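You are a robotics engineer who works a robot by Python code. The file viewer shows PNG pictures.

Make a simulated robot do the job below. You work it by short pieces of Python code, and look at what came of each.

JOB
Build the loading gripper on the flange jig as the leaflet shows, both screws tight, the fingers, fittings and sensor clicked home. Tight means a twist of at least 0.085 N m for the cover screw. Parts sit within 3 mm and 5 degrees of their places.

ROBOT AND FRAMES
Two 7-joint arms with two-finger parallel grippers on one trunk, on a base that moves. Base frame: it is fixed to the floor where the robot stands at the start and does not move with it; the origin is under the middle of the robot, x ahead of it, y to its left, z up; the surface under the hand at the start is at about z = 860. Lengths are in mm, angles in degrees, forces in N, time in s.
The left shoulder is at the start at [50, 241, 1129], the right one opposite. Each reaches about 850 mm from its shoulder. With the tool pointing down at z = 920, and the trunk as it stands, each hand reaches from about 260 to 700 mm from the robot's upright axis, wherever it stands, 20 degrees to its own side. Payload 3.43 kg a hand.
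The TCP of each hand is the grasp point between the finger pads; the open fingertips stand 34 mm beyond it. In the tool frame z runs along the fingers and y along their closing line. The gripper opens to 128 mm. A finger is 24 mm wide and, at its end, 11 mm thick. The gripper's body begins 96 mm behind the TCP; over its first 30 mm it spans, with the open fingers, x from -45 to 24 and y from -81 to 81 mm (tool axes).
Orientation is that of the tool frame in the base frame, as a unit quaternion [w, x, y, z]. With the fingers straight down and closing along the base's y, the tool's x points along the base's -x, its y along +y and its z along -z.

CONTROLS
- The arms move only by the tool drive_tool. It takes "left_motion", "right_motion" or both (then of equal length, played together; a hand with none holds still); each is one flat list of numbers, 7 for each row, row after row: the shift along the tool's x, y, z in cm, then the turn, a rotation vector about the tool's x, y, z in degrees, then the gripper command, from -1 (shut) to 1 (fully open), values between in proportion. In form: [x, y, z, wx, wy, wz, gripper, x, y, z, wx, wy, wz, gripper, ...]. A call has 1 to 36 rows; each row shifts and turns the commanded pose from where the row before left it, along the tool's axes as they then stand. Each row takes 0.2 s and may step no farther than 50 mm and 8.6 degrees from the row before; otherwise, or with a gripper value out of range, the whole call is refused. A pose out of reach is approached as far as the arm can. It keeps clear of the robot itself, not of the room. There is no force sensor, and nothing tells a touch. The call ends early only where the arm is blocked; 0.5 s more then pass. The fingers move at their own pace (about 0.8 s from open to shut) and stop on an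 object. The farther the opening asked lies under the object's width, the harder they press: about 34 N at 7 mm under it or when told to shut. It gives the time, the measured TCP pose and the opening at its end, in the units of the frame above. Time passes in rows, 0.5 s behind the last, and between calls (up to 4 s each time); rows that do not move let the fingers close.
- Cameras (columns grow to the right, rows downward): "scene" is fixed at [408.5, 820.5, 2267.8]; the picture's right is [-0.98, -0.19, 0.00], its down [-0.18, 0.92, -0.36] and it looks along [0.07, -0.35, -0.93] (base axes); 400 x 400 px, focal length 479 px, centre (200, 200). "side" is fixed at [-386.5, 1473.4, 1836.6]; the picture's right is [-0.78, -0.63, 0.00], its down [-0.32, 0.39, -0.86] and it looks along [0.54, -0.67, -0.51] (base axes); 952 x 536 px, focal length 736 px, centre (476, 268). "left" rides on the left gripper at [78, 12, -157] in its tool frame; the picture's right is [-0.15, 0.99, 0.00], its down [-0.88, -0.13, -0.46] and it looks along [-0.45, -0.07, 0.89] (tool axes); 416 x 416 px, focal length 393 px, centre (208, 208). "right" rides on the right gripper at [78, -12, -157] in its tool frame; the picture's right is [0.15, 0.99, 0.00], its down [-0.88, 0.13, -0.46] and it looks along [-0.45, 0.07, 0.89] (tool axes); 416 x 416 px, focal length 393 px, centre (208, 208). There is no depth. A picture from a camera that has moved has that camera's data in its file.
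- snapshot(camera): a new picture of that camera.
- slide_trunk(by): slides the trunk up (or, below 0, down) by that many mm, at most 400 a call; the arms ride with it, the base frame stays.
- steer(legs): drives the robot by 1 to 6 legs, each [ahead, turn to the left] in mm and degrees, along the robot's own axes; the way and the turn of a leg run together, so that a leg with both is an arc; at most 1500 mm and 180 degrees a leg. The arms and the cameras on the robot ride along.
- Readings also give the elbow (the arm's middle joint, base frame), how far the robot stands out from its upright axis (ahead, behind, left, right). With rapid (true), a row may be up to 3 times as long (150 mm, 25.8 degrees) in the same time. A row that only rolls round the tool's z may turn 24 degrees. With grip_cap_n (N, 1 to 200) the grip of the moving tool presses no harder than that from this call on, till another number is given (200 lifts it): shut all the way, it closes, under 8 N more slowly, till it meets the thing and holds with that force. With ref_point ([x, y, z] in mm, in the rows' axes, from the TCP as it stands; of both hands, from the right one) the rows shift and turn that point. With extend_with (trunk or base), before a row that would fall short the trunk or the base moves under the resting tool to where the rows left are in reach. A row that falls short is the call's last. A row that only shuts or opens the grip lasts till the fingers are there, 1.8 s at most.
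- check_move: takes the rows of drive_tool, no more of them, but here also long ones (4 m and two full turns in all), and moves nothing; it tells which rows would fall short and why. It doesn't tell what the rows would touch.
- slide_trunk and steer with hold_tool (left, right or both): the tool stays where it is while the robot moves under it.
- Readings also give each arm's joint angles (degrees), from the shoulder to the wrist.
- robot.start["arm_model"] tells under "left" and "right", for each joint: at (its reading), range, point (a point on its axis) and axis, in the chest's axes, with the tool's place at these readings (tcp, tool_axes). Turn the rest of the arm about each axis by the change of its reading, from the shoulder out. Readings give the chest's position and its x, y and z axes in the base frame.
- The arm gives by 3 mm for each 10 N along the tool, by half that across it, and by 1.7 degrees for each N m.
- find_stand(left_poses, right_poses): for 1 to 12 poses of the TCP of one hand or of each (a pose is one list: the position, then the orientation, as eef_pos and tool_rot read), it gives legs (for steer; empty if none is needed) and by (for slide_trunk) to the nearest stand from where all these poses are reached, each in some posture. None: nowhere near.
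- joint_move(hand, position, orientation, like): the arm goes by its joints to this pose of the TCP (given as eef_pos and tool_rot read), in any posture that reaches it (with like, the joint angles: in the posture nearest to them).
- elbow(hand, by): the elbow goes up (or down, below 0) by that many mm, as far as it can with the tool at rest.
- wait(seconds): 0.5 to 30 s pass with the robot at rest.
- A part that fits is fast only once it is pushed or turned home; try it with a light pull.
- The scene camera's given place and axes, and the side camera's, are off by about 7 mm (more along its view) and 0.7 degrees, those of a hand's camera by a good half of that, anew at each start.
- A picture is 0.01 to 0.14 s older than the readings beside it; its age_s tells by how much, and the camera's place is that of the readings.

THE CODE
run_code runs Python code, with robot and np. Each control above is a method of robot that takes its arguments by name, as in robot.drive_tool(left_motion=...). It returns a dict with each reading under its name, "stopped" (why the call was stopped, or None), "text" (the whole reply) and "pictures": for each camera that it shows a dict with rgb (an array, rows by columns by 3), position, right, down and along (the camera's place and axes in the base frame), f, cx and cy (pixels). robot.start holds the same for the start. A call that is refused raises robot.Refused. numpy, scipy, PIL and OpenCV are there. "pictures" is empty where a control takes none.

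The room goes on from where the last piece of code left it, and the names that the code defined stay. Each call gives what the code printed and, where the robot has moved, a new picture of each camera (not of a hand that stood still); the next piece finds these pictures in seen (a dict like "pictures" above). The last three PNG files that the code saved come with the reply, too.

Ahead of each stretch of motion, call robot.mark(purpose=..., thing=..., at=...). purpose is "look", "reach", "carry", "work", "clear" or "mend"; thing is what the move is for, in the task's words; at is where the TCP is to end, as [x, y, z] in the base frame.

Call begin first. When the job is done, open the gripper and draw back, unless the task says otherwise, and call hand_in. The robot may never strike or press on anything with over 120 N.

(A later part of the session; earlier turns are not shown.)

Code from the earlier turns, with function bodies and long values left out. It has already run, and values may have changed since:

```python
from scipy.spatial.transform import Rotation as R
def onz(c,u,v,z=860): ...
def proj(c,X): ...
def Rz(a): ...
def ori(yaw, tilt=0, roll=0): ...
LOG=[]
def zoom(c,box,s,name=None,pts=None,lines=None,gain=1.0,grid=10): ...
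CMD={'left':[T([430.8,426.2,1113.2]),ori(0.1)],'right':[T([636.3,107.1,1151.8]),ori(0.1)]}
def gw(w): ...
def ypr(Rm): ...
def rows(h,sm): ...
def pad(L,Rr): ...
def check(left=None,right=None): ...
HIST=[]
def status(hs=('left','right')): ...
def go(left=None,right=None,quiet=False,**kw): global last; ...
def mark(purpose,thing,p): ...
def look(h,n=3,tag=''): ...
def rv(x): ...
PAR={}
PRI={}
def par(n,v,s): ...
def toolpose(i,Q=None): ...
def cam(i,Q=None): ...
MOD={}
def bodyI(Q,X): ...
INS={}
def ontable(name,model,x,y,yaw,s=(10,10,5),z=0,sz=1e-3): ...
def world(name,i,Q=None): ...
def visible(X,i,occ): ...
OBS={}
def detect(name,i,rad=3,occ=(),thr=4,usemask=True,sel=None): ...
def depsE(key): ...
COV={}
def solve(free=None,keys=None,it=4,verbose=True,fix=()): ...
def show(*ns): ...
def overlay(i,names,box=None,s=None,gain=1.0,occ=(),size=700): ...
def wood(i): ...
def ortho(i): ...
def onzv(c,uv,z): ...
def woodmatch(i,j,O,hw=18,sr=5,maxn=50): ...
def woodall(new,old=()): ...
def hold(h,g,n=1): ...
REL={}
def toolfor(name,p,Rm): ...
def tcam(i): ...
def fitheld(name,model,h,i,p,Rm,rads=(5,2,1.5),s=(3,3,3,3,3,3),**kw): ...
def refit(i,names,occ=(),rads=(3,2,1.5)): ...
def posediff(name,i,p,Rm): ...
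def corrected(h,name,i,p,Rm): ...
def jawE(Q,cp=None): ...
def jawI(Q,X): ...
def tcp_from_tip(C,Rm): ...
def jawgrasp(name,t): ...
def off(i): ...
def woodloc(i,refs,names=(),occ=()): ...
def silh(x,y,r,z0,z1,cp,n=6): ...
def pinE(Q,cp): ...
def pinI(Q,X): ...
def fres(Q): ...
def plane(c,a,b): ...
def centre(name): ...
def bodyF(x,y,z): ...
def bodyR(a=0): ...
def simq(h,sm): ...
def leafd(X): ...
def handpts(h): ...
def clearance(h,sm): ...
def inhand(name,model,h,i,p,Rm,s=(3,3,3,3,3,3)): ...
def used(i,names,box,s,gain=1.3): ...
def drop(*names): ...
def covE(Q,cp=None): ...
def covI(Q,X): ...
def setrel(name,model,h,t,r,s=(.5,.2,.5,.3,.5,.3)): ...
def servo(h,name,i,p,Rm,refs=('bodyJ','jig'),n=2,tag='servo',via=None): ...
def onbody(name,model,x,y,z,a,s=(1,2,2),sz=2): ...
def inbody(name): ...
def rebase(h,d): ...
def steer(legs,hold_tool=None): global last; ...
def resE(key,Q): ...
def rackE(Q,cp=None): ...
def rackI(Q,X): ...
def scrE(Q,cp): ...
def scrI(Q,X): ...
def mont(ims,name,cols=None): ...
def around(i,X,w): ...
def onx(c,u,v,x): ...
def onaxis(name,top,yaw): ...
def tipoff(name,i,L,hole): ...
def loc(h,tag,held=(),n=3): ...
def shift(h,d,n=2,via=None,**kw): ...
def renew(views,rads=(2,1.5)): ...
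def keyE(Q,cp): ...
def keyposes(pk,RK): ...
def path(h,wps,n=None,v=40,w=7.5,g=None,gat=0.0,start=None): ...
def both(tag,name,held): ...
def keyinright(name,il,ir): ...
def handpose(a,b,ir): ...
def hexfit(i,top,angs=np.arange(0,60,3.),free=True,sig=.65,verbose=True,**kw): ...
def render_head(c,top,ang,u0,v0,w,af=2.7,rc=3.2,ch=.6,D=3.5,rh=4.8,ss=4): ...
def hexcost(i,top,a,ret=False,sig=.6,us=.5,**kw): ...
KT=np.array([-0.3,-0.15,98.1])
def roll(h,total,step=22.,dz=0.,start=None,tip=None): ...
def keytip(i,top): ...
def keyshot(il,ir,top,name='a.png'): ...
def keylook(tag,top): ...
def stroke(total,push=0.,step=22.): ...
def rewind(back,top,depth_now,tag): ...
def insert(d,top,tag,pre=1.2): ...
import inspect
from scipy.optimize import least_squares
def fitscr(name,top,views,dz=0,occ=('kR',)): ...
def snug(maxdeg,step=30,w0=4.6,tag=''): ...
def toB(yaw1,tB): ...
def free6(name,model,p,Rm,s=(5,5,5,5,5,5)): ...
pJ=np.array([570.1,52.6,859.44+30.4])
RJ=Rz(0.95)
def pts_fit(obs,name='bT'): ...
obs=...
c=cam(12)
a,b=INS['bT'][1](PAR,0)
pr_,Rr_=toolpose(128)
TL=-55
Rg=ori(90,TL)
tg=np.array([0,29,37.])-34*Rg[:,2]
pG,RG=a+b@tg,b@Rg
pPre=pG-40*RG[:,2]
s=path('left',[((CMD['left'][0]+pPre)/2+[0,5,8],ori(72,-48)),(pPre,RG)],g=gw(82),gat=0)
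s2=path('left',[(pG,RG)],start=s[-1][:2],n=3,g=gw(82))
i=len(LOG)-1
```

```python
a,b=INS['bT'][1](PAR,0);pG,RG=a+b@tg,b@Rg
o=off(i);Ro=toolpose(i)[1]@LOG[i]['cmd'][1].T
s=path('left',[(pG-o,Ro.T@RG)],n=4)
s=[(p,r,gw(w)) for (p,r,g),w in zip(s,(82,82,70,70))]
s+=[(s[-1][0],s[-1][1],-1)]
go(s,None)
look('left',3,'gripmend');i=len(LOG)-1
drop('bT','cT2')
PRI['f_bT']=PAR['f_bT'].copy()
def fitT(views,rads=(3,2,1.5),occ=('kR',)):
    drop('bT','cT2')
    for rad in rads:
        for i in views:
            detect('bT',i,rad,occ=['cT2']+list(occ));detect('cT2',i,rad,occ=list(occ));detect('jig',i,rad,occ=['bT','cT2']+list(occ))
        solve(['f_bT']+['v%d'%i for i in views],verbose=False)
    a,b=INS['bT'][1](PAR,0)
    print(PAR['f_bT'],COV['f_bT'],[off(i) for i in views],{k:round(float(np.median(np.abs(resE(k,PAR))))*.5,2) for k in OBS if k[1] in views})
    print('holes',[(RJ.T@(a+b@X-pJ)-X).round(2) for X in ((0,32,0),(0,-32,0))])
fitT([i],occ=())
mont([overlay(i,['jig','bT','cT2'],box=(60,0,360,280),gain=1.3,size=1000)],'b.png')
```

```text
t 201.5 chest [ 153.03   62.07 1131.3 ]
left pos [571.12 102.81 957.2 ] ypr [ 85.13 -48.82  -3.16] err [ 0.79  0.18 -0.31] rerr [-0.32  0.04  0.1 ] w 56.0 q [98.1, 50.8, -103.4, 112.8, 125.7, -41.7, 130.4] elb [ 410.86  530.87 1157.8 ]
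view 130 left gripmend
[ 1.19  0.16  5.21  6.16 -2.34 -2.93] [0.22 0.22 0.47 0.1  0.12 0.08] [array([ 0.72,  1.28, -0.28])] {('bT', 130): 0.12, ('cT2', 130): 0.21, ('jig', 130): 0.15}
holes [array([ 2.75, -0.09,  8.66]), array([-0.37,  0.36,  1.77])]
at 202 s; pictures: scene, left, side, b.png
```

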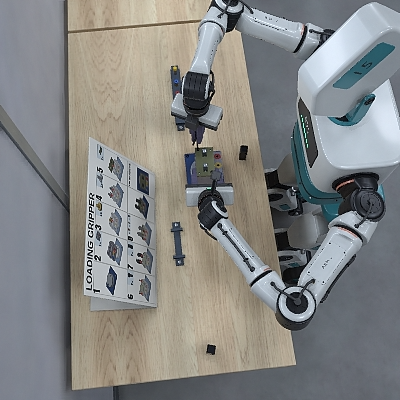

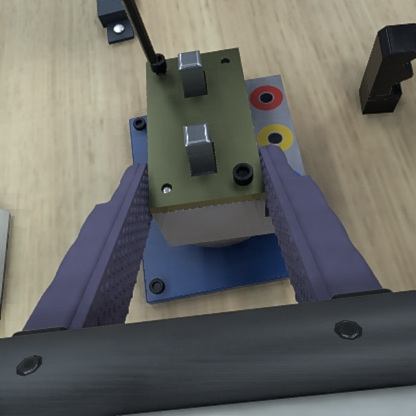

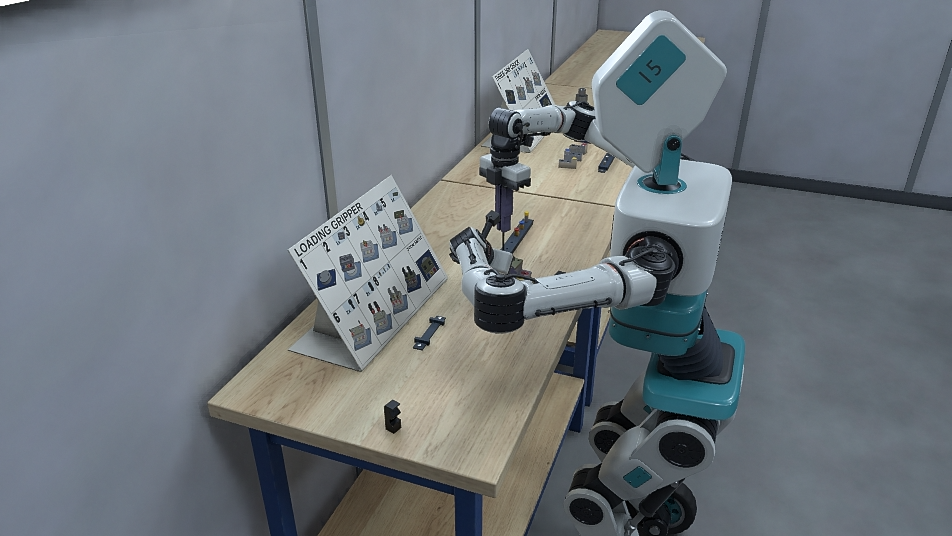

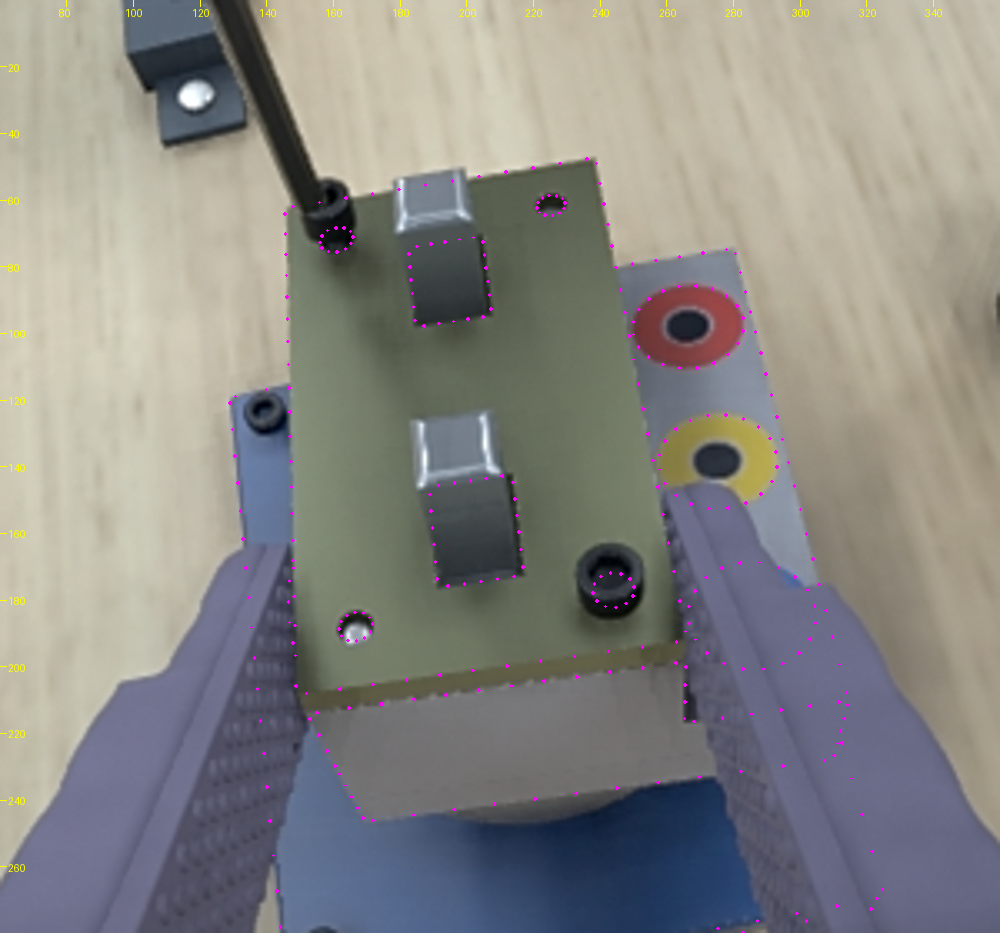

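```python
def tilted(ang,dz=0):
    Rt=RJ@R.from_euler('x',ang,degrees=True).as_matrix();piv=np.array([0,-44.,0])
    return pJ+RJ@piv-Rt@piv+RJ@[0,0.25*ang/6,dz],Rt
w=[corrected('left','bT',i,*tilted(an,dz)) for an,dz in ((6.6,0),(4.5,0),(2.2,0),(0.6,0),(0,-0.6))]
mark('mend','gripper body',w[-1][0])
s=path('left',[w[0]],n=3)+[(w[0][0],w[0][1],-1)]+[(p,r,-1) for p,r in w[1:]]
go(s,None)
il,ir=both('reseat','',[])
PAR['f_bT'][:]=0;PRI['f_bT'][:]=0
fitT([il,ir],rads=(4,3,2,1.5))
mont([overlay(il,['jig','bT','cT2'],box=(60,0,360,280),gain=1.3,size=900),overlay(ir,['jig','bT','cT2'],box=(140,30,340,250),gain=1.3,size=840)],'b.png')
```

```text
t 203.6 chest [ 152.91   62.   1131.3 ]
left pos [569.13 108.96 945.1 ] ypr [ 90.05 -54.75  -0.52] err [ 0.27  0.13 -0.93] rerr [-0.01 -0.42  0.03] w 55.9 q [91.6, 54.7, -101.2, 113.5, 129.3, -37.9, 125.3] elb [ 396.79  543.33 1134.2 ]
view 131 left reseat
view 132 right reseat
[ 0.1   0.13 -0.43  0.12 -0.19 -0.35] [0.15 0.13 0.26 0.08 0.1  0.06] [array([ 0.76,  0.92, -0.52]), array([ 0.54, -0.2 , -0.04])] {('bT', 131): 0.12, ('cT2', 131): 0.21, ('jig', 131): 0.11, ('bT', 132): 0.12, ('cT2', 132): 0.26, ('jig', 132): 0.38}
holes [array([ 0.3 ,  0.13, -0.36]), array([-0.09,  0.13, -0.49])]
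at 204 s; pictures: scene, left, side, b.png
```

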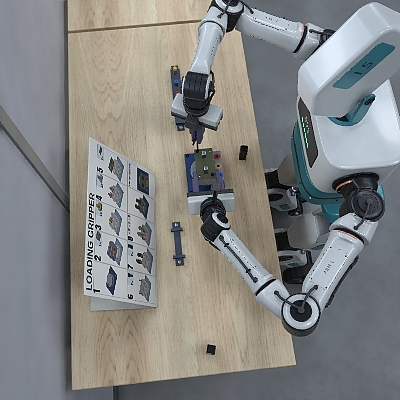

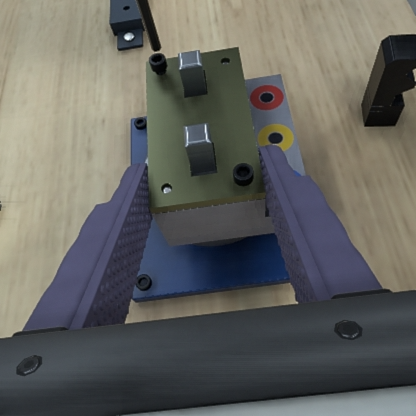

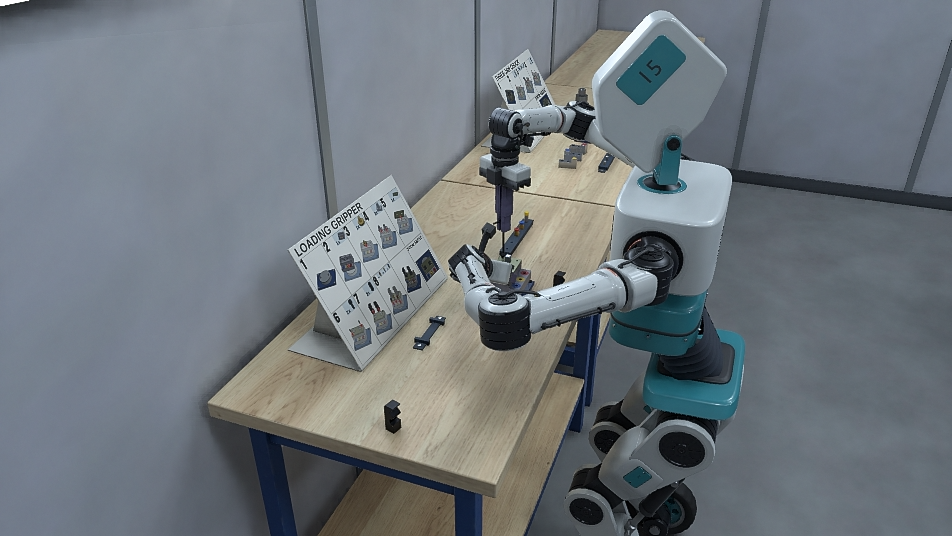

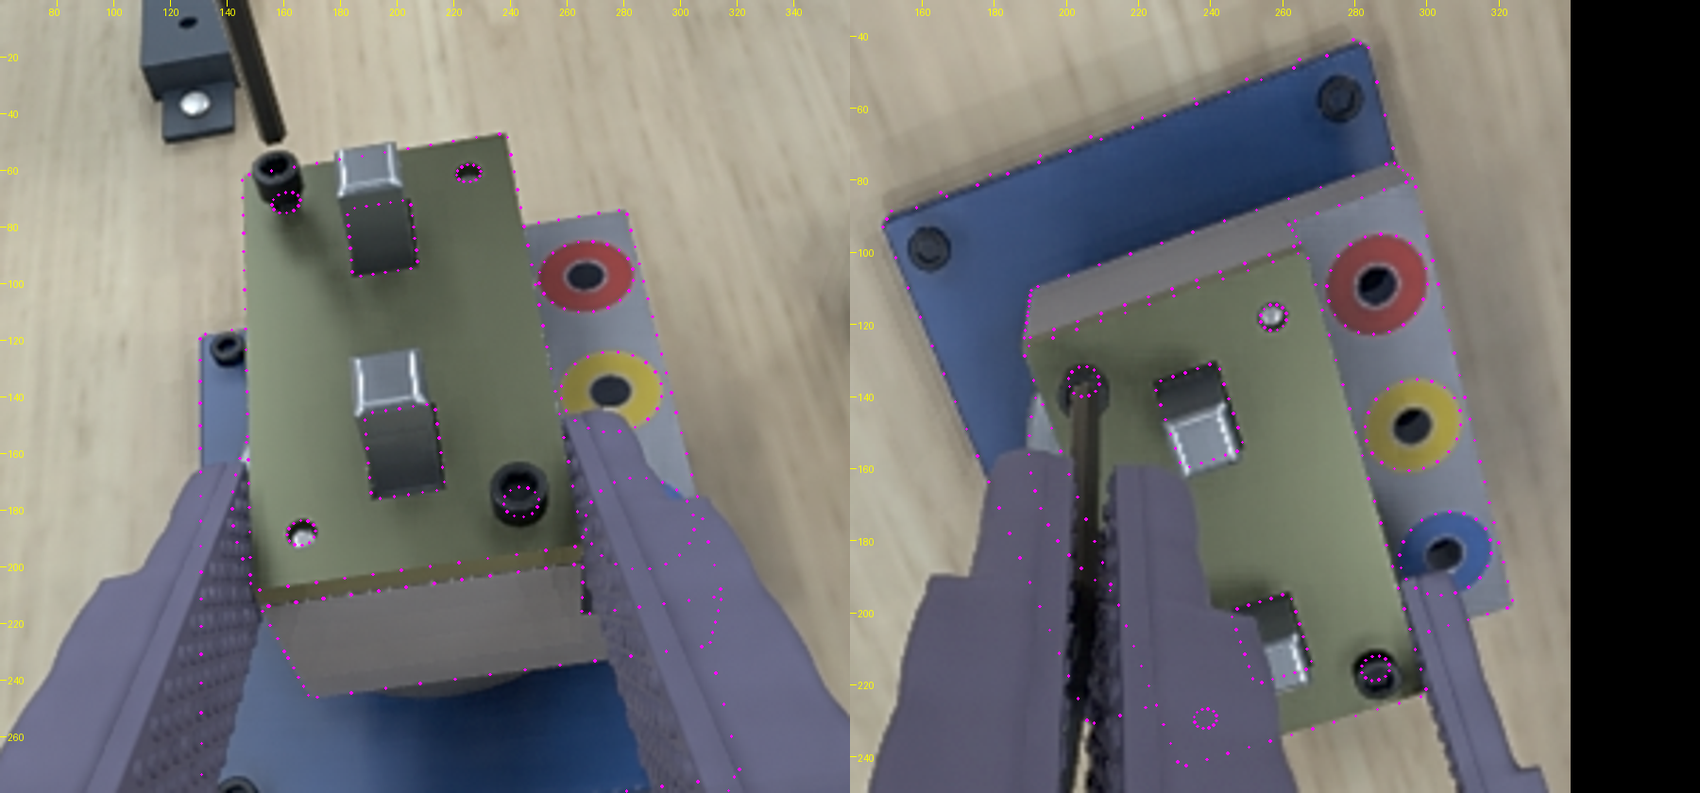

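```python
drop('bT','cT2')
for n in ('p_bodyJ','p_covJ'): PAR[n][:3]=[570.2,52.7,0.6]
renew([il,ir],rads=(3,2,1.5))
tB0=bodyF(19,-40,47.9+9.8);print(tB0)
fitscr('sB',tB0,(il,ir),0)
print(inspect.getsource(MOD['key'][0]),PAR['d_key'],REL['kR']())
keytip(ir,tB0)
keyshot(il,ir,tB0)
mont([zoom(cam(k),(165,120,255,330),4,gain=2.2,grid=20) for k in (120,128,ir)],'b.png')
```

```text
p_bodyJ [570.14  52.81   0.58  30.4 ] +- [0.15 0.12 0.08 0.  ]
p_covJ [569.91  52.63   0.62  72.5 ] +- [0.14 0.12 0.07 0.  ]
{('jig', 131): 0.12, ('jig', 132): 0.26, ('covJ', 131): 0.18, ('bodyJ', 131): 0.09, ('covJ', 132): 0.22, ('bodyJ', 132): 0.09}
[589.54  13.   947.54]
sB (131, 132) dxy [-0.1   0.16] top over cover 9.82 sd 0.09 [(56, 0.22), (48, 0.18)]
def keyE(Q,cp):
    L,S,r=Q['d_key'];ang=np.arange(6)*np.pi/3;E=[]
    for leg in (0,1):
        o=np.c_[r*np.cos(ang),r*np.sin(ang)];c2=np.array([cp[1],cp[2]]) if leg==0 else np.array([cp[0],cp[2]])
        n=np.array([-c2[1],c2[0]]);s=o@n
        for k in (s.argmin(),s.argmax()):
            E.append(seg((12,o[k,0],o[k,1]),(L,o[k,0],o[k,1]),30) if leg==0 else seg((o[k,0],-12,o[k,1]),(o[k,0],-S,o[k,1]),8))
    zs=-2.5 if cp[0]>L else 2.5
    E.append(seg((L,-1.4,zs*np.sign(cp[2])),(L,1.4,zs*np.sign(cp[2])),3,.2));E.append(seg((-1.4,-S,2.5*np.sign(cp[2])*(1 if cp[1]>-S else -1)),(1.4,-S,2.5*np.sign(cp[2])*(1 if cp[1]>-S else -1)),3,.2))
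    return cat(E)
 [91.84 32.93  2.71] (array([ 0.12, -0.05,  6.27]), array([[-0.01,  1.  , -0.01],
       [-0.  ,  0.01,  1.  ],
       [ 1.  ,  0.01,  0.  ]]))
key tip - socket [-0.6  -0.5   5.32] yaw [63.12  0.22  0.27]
at 204 s; pictures: a.png, b.png
```

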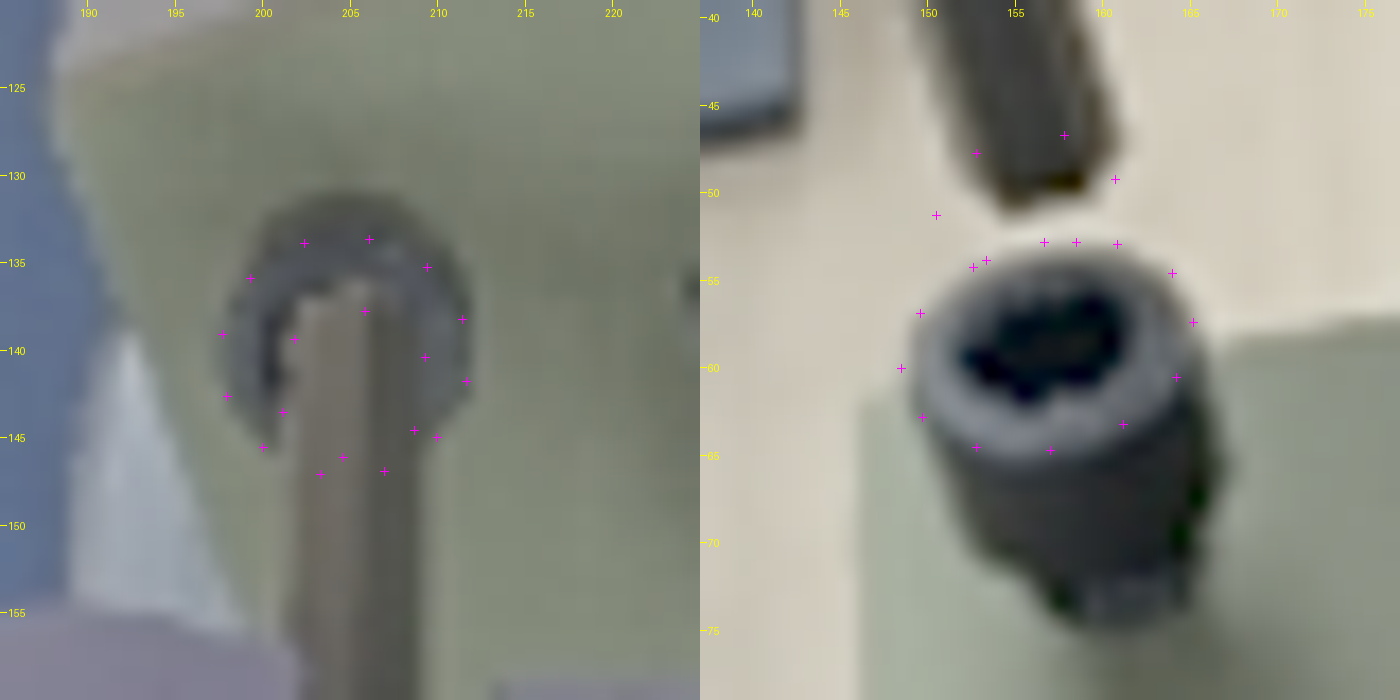

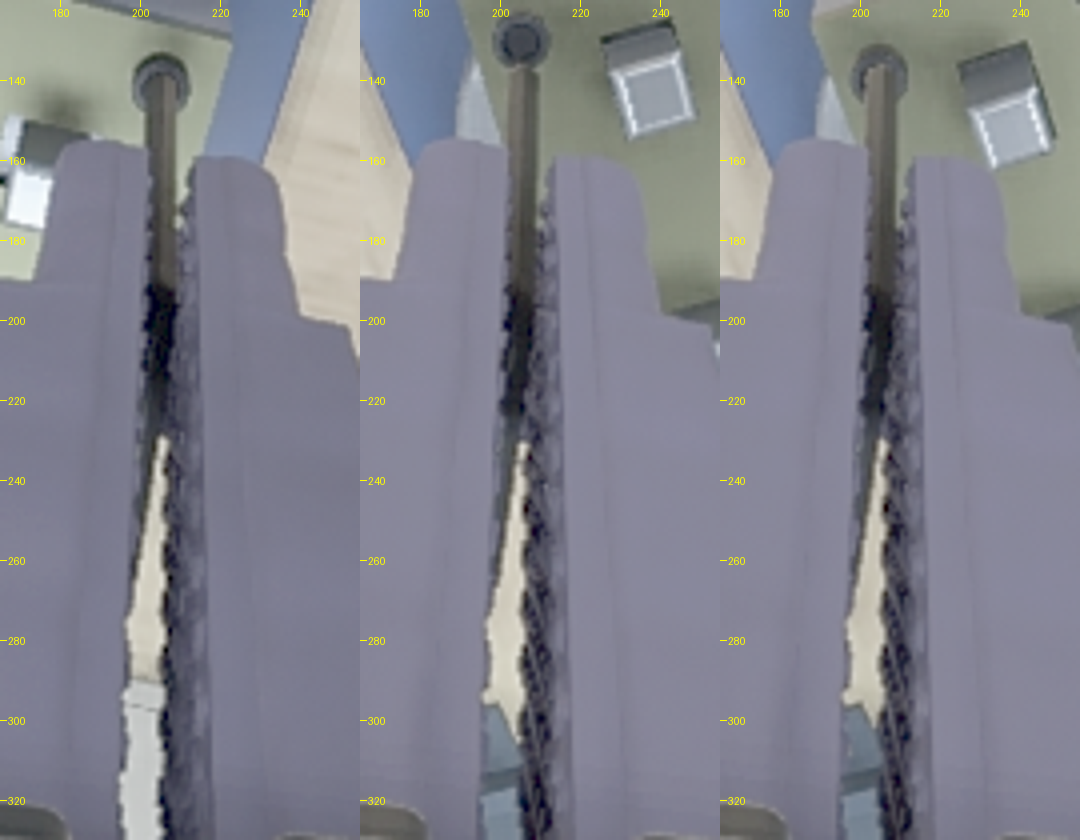

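```python
def refkey(il,ir):
    global KT
    tp,tR=toolpose(ir);t,r=REL['kR']()
    inhand('kR','key','right',ir,tp+tR@t,tR@r,s=(1,.3,1,.5,1.5,1))
    for rad in (3,2,1.5):
        n=[detect('kR',k,rad,usemask=True) for k in (il,ir)]
        solve(['h_kR'],keys=[('kR',il),('kR',ir)],verbose=False)
    t,r=REL['kR']();tip=t+r@[PAR['d_key'][0],0,0];print(n,PAR['h_kR'],COV['h_kR'],'tip',tip,'old',KT,'axis',np.degrees(r[:2,0]))
    drop('kR');return tip
tip=refkey(il,ir)
p,Rm=toolpose(ir)
def f(x):
    X0=p+Rm@KT;X=p+Rm@(KT+x)
    return np.r_[proj(cam(ir),X)-proj(cam(ir),X0)-[0.4,-1.6],proj(cam(il),X)-proj(cam(il),X0)-[0.9,-2.6]]
r_=least_squares(f,np.zeros(3));print('by hand',KT+r_.x,r_.fun)
KT_old=KT.copy();KT=KT+r_.x
keyshot(il,ir,tB0);d=keytip(ir,tB0)
# socket corners of B in the left picture
c=cam(il);print([ (lambda q:(round(np.degrees(np.arctan2(q[1],q[0]))%60,1),round(np.hypot(q[0],q[1]),2)))(onz(c,u,v,tB0[2]-.3)-tB0-[-.1,.16,0]) for u,v in((151.7,59.3),(155.7,62.3),(160.5,60.7),(161,55.8))])
```

```text
[22, 29] [-0.28  0.01 -0.65 -0.04  1.06 -0.15] [0.73 0.22 0.29 0.18 0.53 0.96] tip [ 0.99 -0.15 97.45] old [-0.3  -0.15 98.1 ] axis [ 0.71 -0.07]
by hand [ 1.04 -0.06 97.44] [ 0.01 -0.   -0.01  0.  ]
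key tip - socket [-1.28 -1.65  5.97] yaw [63.12  0.22  0.27]
[(np.float64(47.0), np.float64(3.23)), (np.float64(8.0), np.float64(2.36)), (np.float64(21.2), np.float64(2.41)), (np.float64(46.4), np.float64(3.27))]
at 204 s; pictures: a.png
```

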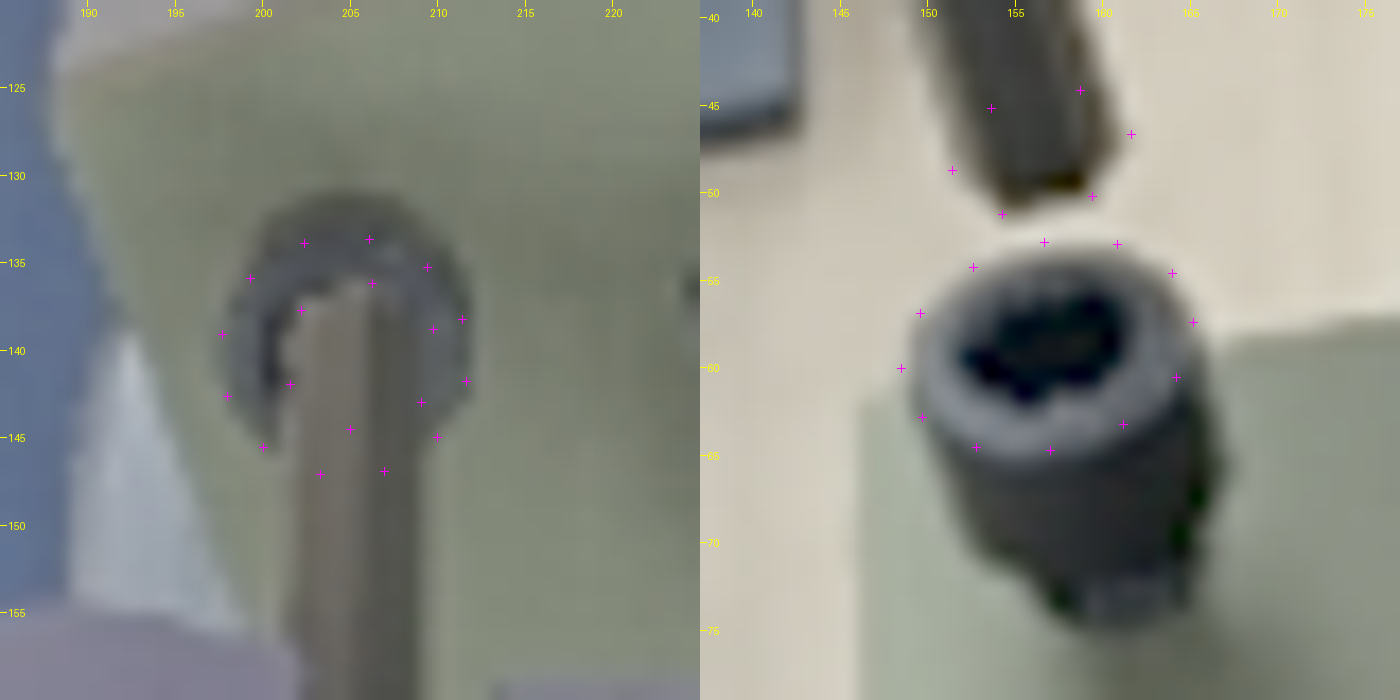

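```python
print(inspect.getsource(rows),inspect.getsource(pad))
KT=np.array([1.0,-0.1,97.45])
tB=tB0+[-0.1,0.15,0]
d=keytip(ir,tB)
mark('work','cover screw B',CMD['right'][0]-d-[0,0,3.3])
shift('right',[-d[0],-d[1],-d[2]-3.3-1.3],n=5,via=[-d[0],-d[1],-(d[2]-2.0)])
il,ir,d=keylook('B in 1',tB)
keyshot(il,ir,tB)
```

```text
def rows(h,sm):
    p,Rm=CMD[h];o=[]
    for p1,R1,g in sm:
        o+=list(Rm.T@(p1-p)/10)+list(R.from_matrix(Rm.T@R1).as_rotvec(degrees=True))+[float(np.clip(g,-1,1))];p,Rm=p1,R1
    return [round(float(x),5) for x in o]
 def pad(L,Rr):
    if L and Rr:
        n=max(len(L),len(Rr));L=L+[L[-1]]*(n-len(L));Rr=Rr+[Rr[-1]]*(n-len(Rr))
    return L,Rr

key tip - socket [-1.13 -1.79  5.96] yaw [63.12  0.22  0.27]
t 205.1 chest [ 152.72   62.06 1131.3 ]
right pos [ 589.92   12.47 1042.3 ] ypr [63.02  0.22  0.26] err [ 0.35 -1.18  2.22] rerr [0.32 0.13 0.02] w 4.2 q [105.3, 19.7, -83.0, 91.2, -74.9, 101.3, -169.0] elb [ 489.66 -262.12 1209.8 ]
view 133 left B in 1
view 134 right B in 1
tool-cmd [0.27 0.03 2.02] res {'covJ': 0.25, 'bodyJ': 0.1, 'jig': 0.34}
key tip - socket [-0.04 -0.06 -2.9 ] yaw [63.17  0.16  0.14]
at 205 s; pictures: scene, right, side, a.png
```

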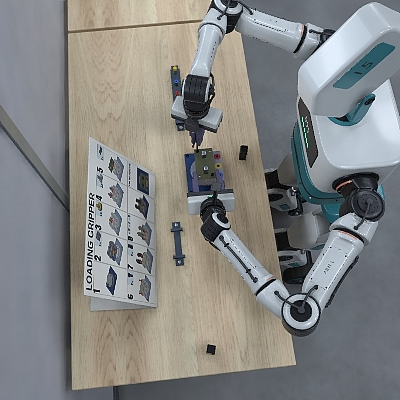

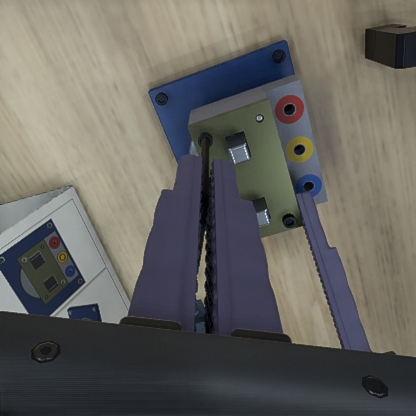

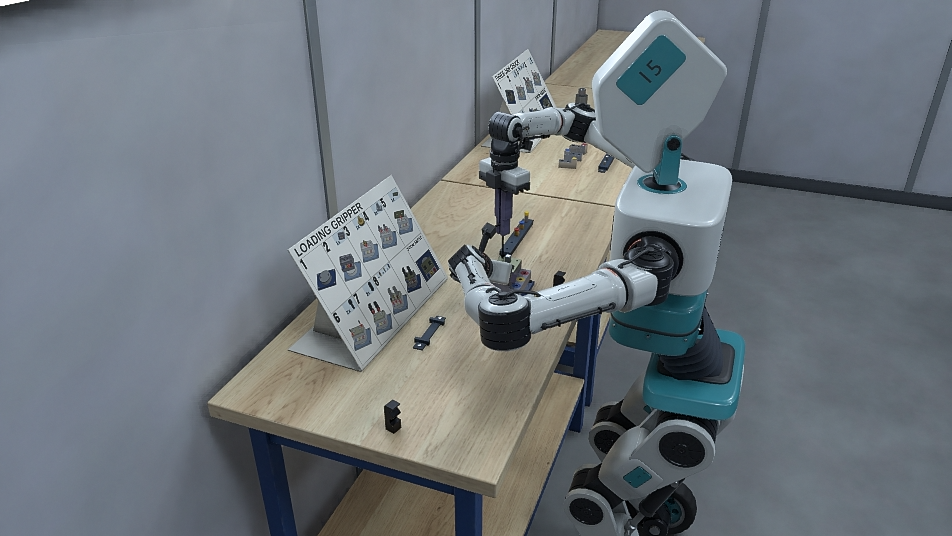

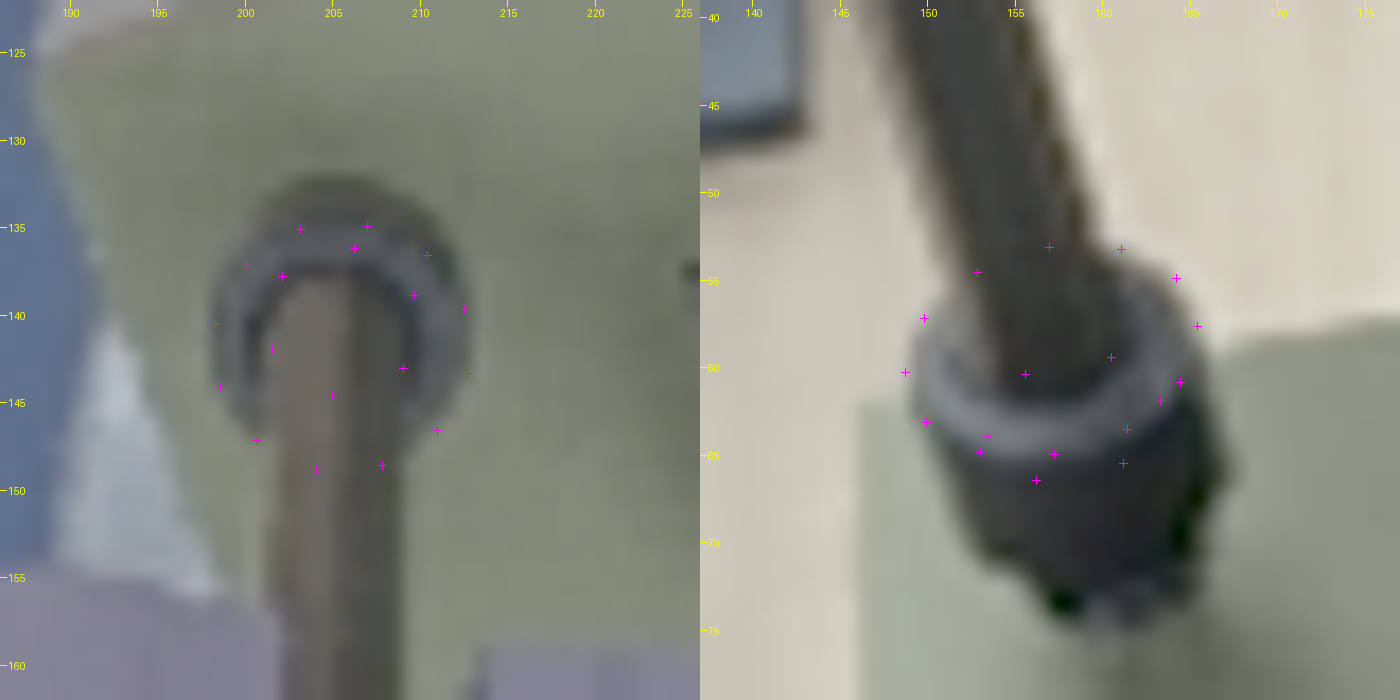

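```python
def gok(steps,quiet=False):
    """steps: list of (shift in table frame, roll deg) about the key's axis"""
    ref=np.array([KT[0],KT[1],0.]);p,Rm=CMD['right'];o=[]
    for dv,an in steps:
        dv=np.asarray(dv,float);o+=[round(float(x),5) for x in Rm.T@dv/10]+[0,0,round(float(an),4),-1]
        c=p+Rm@ref+dv;Rm=Rm@Rz(an);p=c-Rm@ref
    r=robot.drive_tool(right_motion=o,ref_point=[float(x) for x in ref])
    global last
    last=r;CMD['right']=[p,Rm]
    HIST.append(({k:v for k,v in r.items() if k!='pictures'},{h:(CMD[h][0].copy(),CMD[h][1].copy()) for h in CMD}))
    if r['stopped']: print('STOPPED',r['stopped'])
    if not quiet: print('t',r['time_s']);status(['right'])
    return r
Z3=np.zeros(3)
def rollsteps(total,step=22.):
    n=int(np.ceil(abs(total)/step+(0.8 if abs(total)>2*step else 0)));k=np.minimum(np.minimum(np.arange(n)+1,n-np.arange(n)),1.6)
    return [(Z3,total*x) for x in k/k.sum()]
def strokek(total,push=0.):
    return gok(([([0,0,-push],6)] if push else [])+rollsteps(total-(6 if push else 0)))
def rewindk(back,top,depth_now,tag):
    pre=off(len(LOG)-1)[2]-0.4;h=max(pre,0)+depth_now+2.0
    gok([([0,0,h/2],-1),([0,0,h/2],-1),(Z3,0)]+rollsteps(-back));return keylook(tag,top)
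try:
    strokek(300,0.3)
except robot.Refused as e:
    print('refused',e)
else:
    il,ir,d=keylook('B stroke 1',tB)
    fitscr('sB',tB,(il,ir),-0.7)
    keyshot(il,ir,tB-[0,0,.7])
```

```text
t 208.7
right pos [ 589.28   12.77 1041.1 ] ypr [123.38   0.08  -0.22] err [ 0.7  -0.73  1.32] rerr [ 0.18 -0.14  0.38] w 4.2 q [133.0, 14.6, -118.9, 91.6, -47.9, 76.9, 117.9] elb [ 434.31 -239.65 1327.  ]
view 135 left B stroke 1
view 136 right B stroke 1
tool-cmd [-0.22 -0.18  1.22] res {'covJ': 0.3, 'bodyJ': 0.21, 'jig': 0.31}
key tip - socket [-0.19 -0.18 -3.99] yaw [123.54   0.13  -0.26]
sB (135, 136) dxy [-0.05 -0.18] top over cover 8.82 sd 0.1 [(54, 0.19), (50, 0.21)]
at 209 s; pictures: scene, right, side, a.png
```

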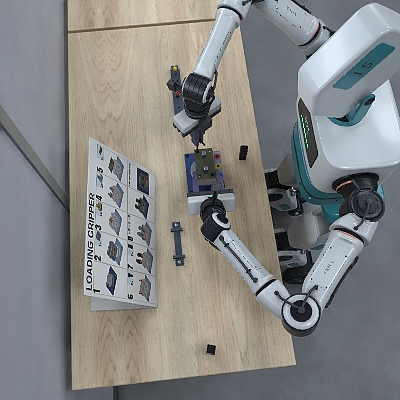

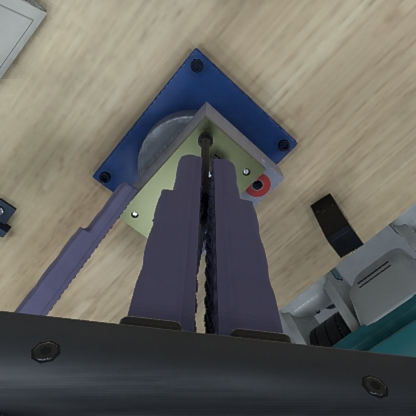

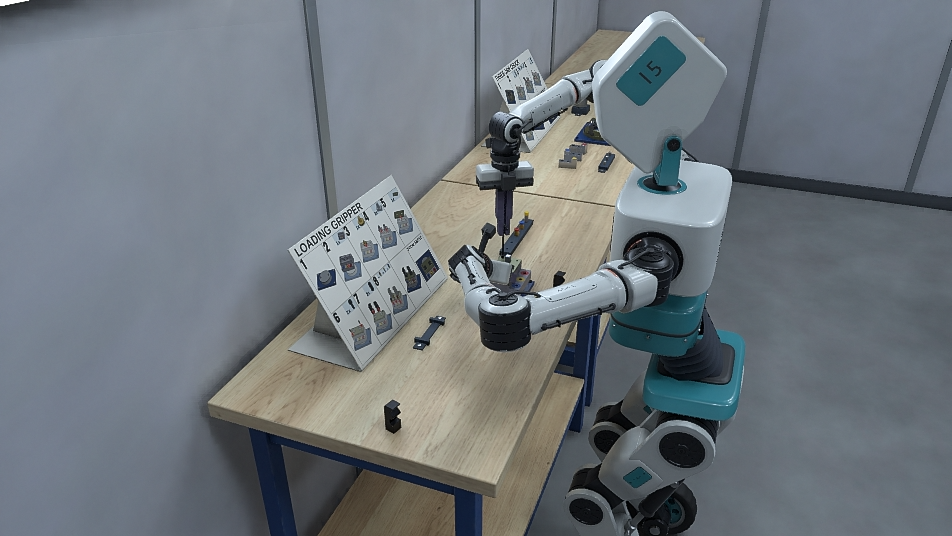

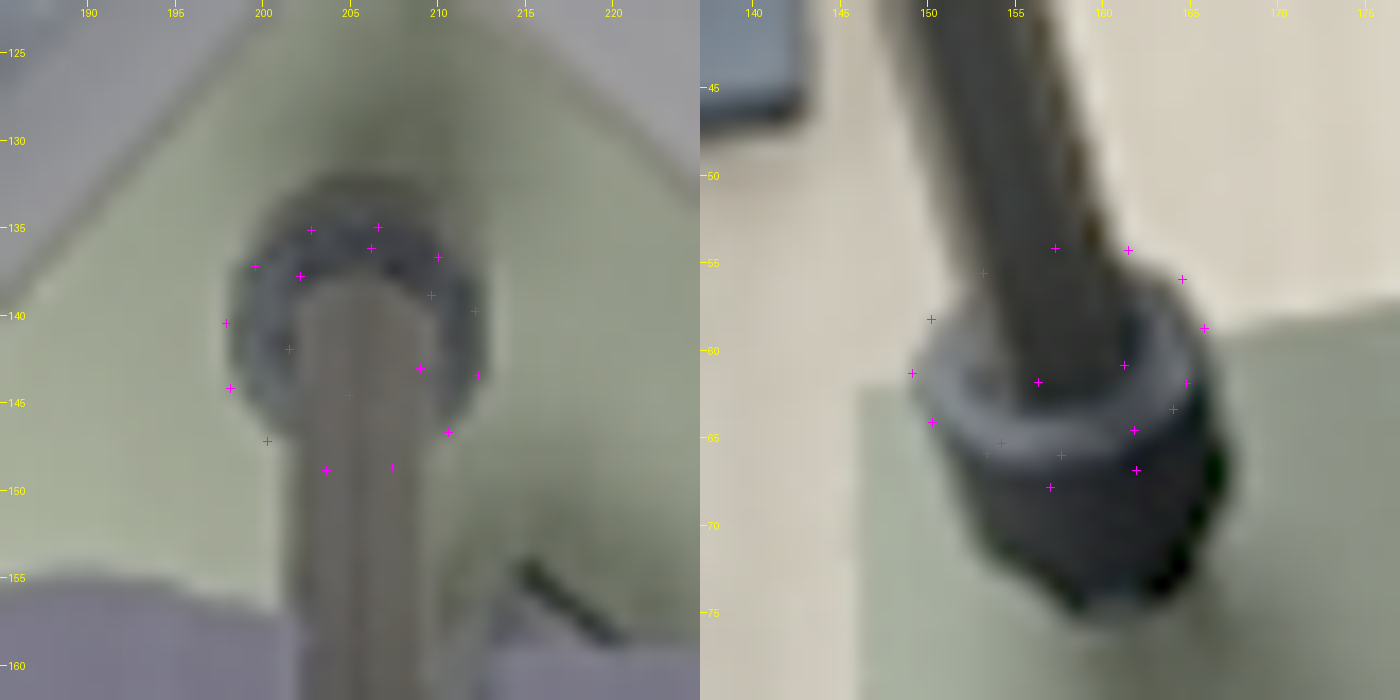

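```python
HB_=[8.9]
def cycle(k,total=300):
    global il,ir,d
    top=np.array([tB[0],tB[1],937.74+HB_[-1]])
    il,ir,d=rewindk(298,top,3.3,'B rewind %d'%k)
    if not(np.hypot(*d[:2])<1.0 and d[2]>0.8): print('check hover');keyshot(il,ir,top);return False
    il,ir,d=insert(d,top,'B in %d'%k,pre=1.9)
    if d[2]>-2.5: print('not in');keyshot(il,ir,top);return False
    if total:
        strokek(total,0.5)
        il,ir,d=keylook('B stroke %d'%k,top)
        fitscr('sB',tB,(il,ir),HB_[-1]-total/400-9.8);HB_.append(.5*(PAR['p_sB'][3]+PAR['z0'][0]-937.74)+.5*(HB_[-1]-total/400))
    keyshot(il,ir,np.array([tB[0],tB[1],937.74+HB_[-1]]));return True
print(cycle(2),HB_)
```

```text
t 212.6
right pos [ 589.59   13.09 1046.2 ] ypr [63.18 -0.01  0.16] err [ 0.02 -0.56  0.3 ] rerr [0.06 0.15 0.18] w 4.2 q [105.6, 19.3, -82.3, 90.5, -74.7, 102.3, -169.2] elb [ 491.65 -259.38 1213.5 ]
view 137 left B rewind 2
view 138 right B rewind 2
tool-cmd [0.28 0.31 0.3 ] res {'covJ': 0.31, 'bodyJ': 0.1, 'jig': 0.34}
key tip - socket [-0.19  0.01  2.11] yaw [63.16  0.01  0.16]
t 213.6 chest [ 152.4    61.01 1129.2 ]
right pos [ 590.37   13.59 1041.  ] ypr [63.18  0.16  0.01] err [ 0.64 -0.06  1.61] rerr [ 0.15 -0.06  0.18] w 4.2 q [105.1, 19.4, -82.6, 90.9, -75.2, 101.9, -169.1] elb [ 492.17 -263.82 1212.1 ]
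view 139 left B in 2
view 140 right B in 2
tool-cmd [0.13 0.33 1.83] res {'covJ': 0.33, 'bodyJ': 0.09, 'jig': 0.4}
key tip - socket [ 0.05 -0.01 -2.87] yaw [63.27  0.05  0.03]
t 217.2
right pos [ 588.7    14.62 1040.3 ] ypr [123.01  -0.18  -0.19] err [-0.03  1.13  1.41] rerr [-0.05 -0.25  0.01] w 4.2 q [131.7, 15.0, -117.2, 91.5, -49.5, 78.0, 119.2] elb [ 438.61 -239.61 1325.4 ]
view 141 left B stroke 2
view 142 right B stroke 2
tool-cmd [-0.42  0.02  1.69] res {'covJ': 0.34, 'bodyJ': 0.39, 'jig': 0.32}
key tip - socket [-0.18 -0.42 -3.52] yaw [123.29  -0.1   -0.16]
sB (141, 142) dxy [-0.05 -0.24] top over cover 7.98 sd 0.1 [(52, 0.2), (48, 0.25)]
True [8.9, np.float64(8.06729344300403)]
at 217 s; pictures: scene, side, a.png
```

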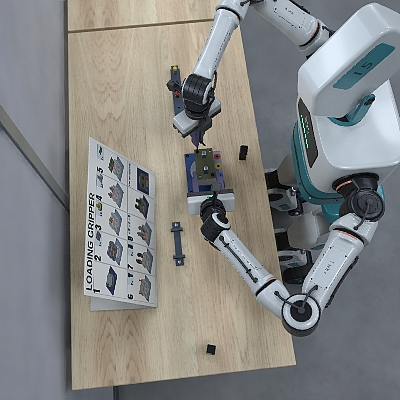

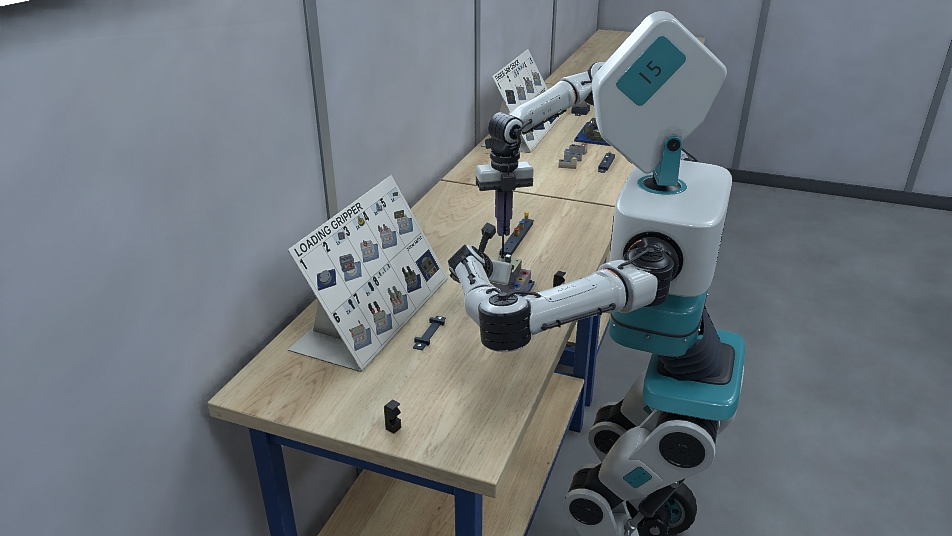

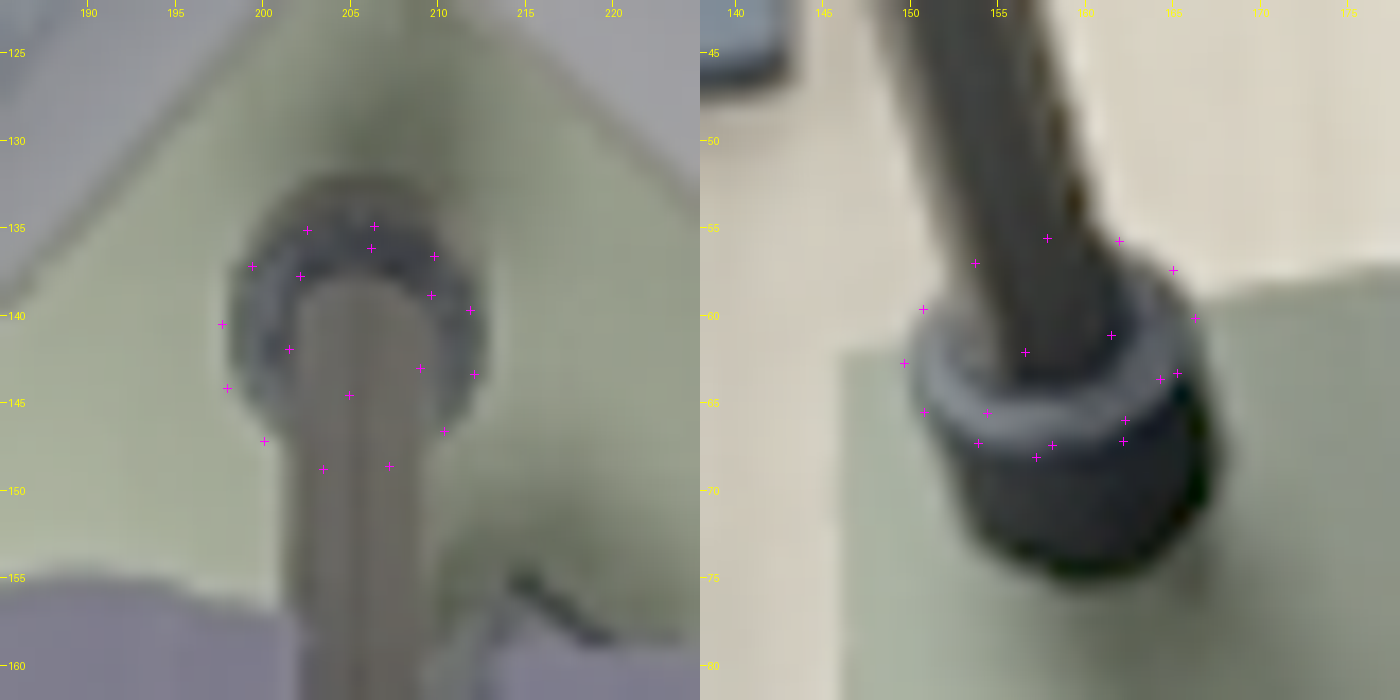

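```python
ok=cycle(3)
if ok and last['right_grip_width']<4.5: ok=cycle(4)
print(ok,HB_)
```

```text
t 221.2
right pos [ 589.58   12.36 1045.8 ] ypr [63.18  0.07  0.09] err [-0.15 -1.28  0.33] rerr [0.11 0.04 0.18] w 4.2 q [104.3, 19.2, -81.1, 90.8, -75.9, 103.1, -168.8] elb [ 491.71 -263.27 1208.1 ]
view 143 left B rewind 3
view 144 right B rewind 3
tool-cmd [ 0.14 -0.52  0.39] res {'covJ': 0.3, 'bodyJ': 0.09, 'jig': 0.36}
key tip - socket [ 0.04 -0.87  2.6 ] yaw [63.26  0.04  0.04]
t 222.0 chest [ 153.39   61.86 1131.7 ]
right pos [ 589.6    14.14 1040.9 ] ypr [63.18 -0.18  0.15] err [-0.1  -0.2   2.43] rerr [-0.09  0.21  0.18] w 4.2 q [103.8, 19.1, -81.5, 91.0, -76.3, 102.7, -168.8] elb [ 495.38 -261.88 1205.9 ]
view 145 left B in 3
view 146 right B in 3
tool-cmd [ 0.36 -0.11  1.99] res {'covJ': 0.28, 'bodyJ': 0.12, 'jig': 0.28}
key tip - socket [ 0.   -0.01 -2.79] yaw [63.25 -0.15  0.09]
t 225.6
right pos [ 588.96   14.12 1038.9 ] ypr [123.01  -0.23   0.28] err [ 0.27 -0.06  0.93] rerr [-0.34  0.12  0.01] w 4.2 q [130.2, 15.0, -115.7, 91.0, -50.9, 79.3, 120.1] elb [ 442.23 -241.45 1319.8 ]
view 147 left B stroke 3
view 148 right B stroke 3
tool-cmd [0.13 0.51 1.23] res {'covJ': 0.16, 'bodyJ': 0.13, 'jig': 0.23}
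key tip - socket [-0.05  0.13 -4.06] yaw [123.12  -0.29   0.23]
sB (147, 148) dxy [-0.03 -0.05] top over cover 7.27 sd 0.09 [(55, 0.2), (48, 0.13)]
t 229.6
right pos [ 590.03   13.17 1043.5 ] ypr [63.18 -0.12  0.4 ] err [ 0.34 -1.17 -0.59] rerr [0.08 0.41 0.18] w 4.2 q [103.3, 19.1, -80.6, 90.8, -76.5, 103.2, -168.7] elb [ 492.58 -261.13 1207.4 ]
view 149 left B rewind 4
view 150 right B rewind 4
tool-cmd [0.66 0.48 0.47] res {'covJ': 0.38, 'bodyJ': 0.28, 'jig': 0.29}
key tip - socket [-0.13  1.03  2.08] yaw [63.03 -0.02  0.43]
check hover
False [8.9, np.float64(8.06729344300403), np.float64(7.294705039933097)]
at 230 s; pictures: scene, right, side, a.png
```

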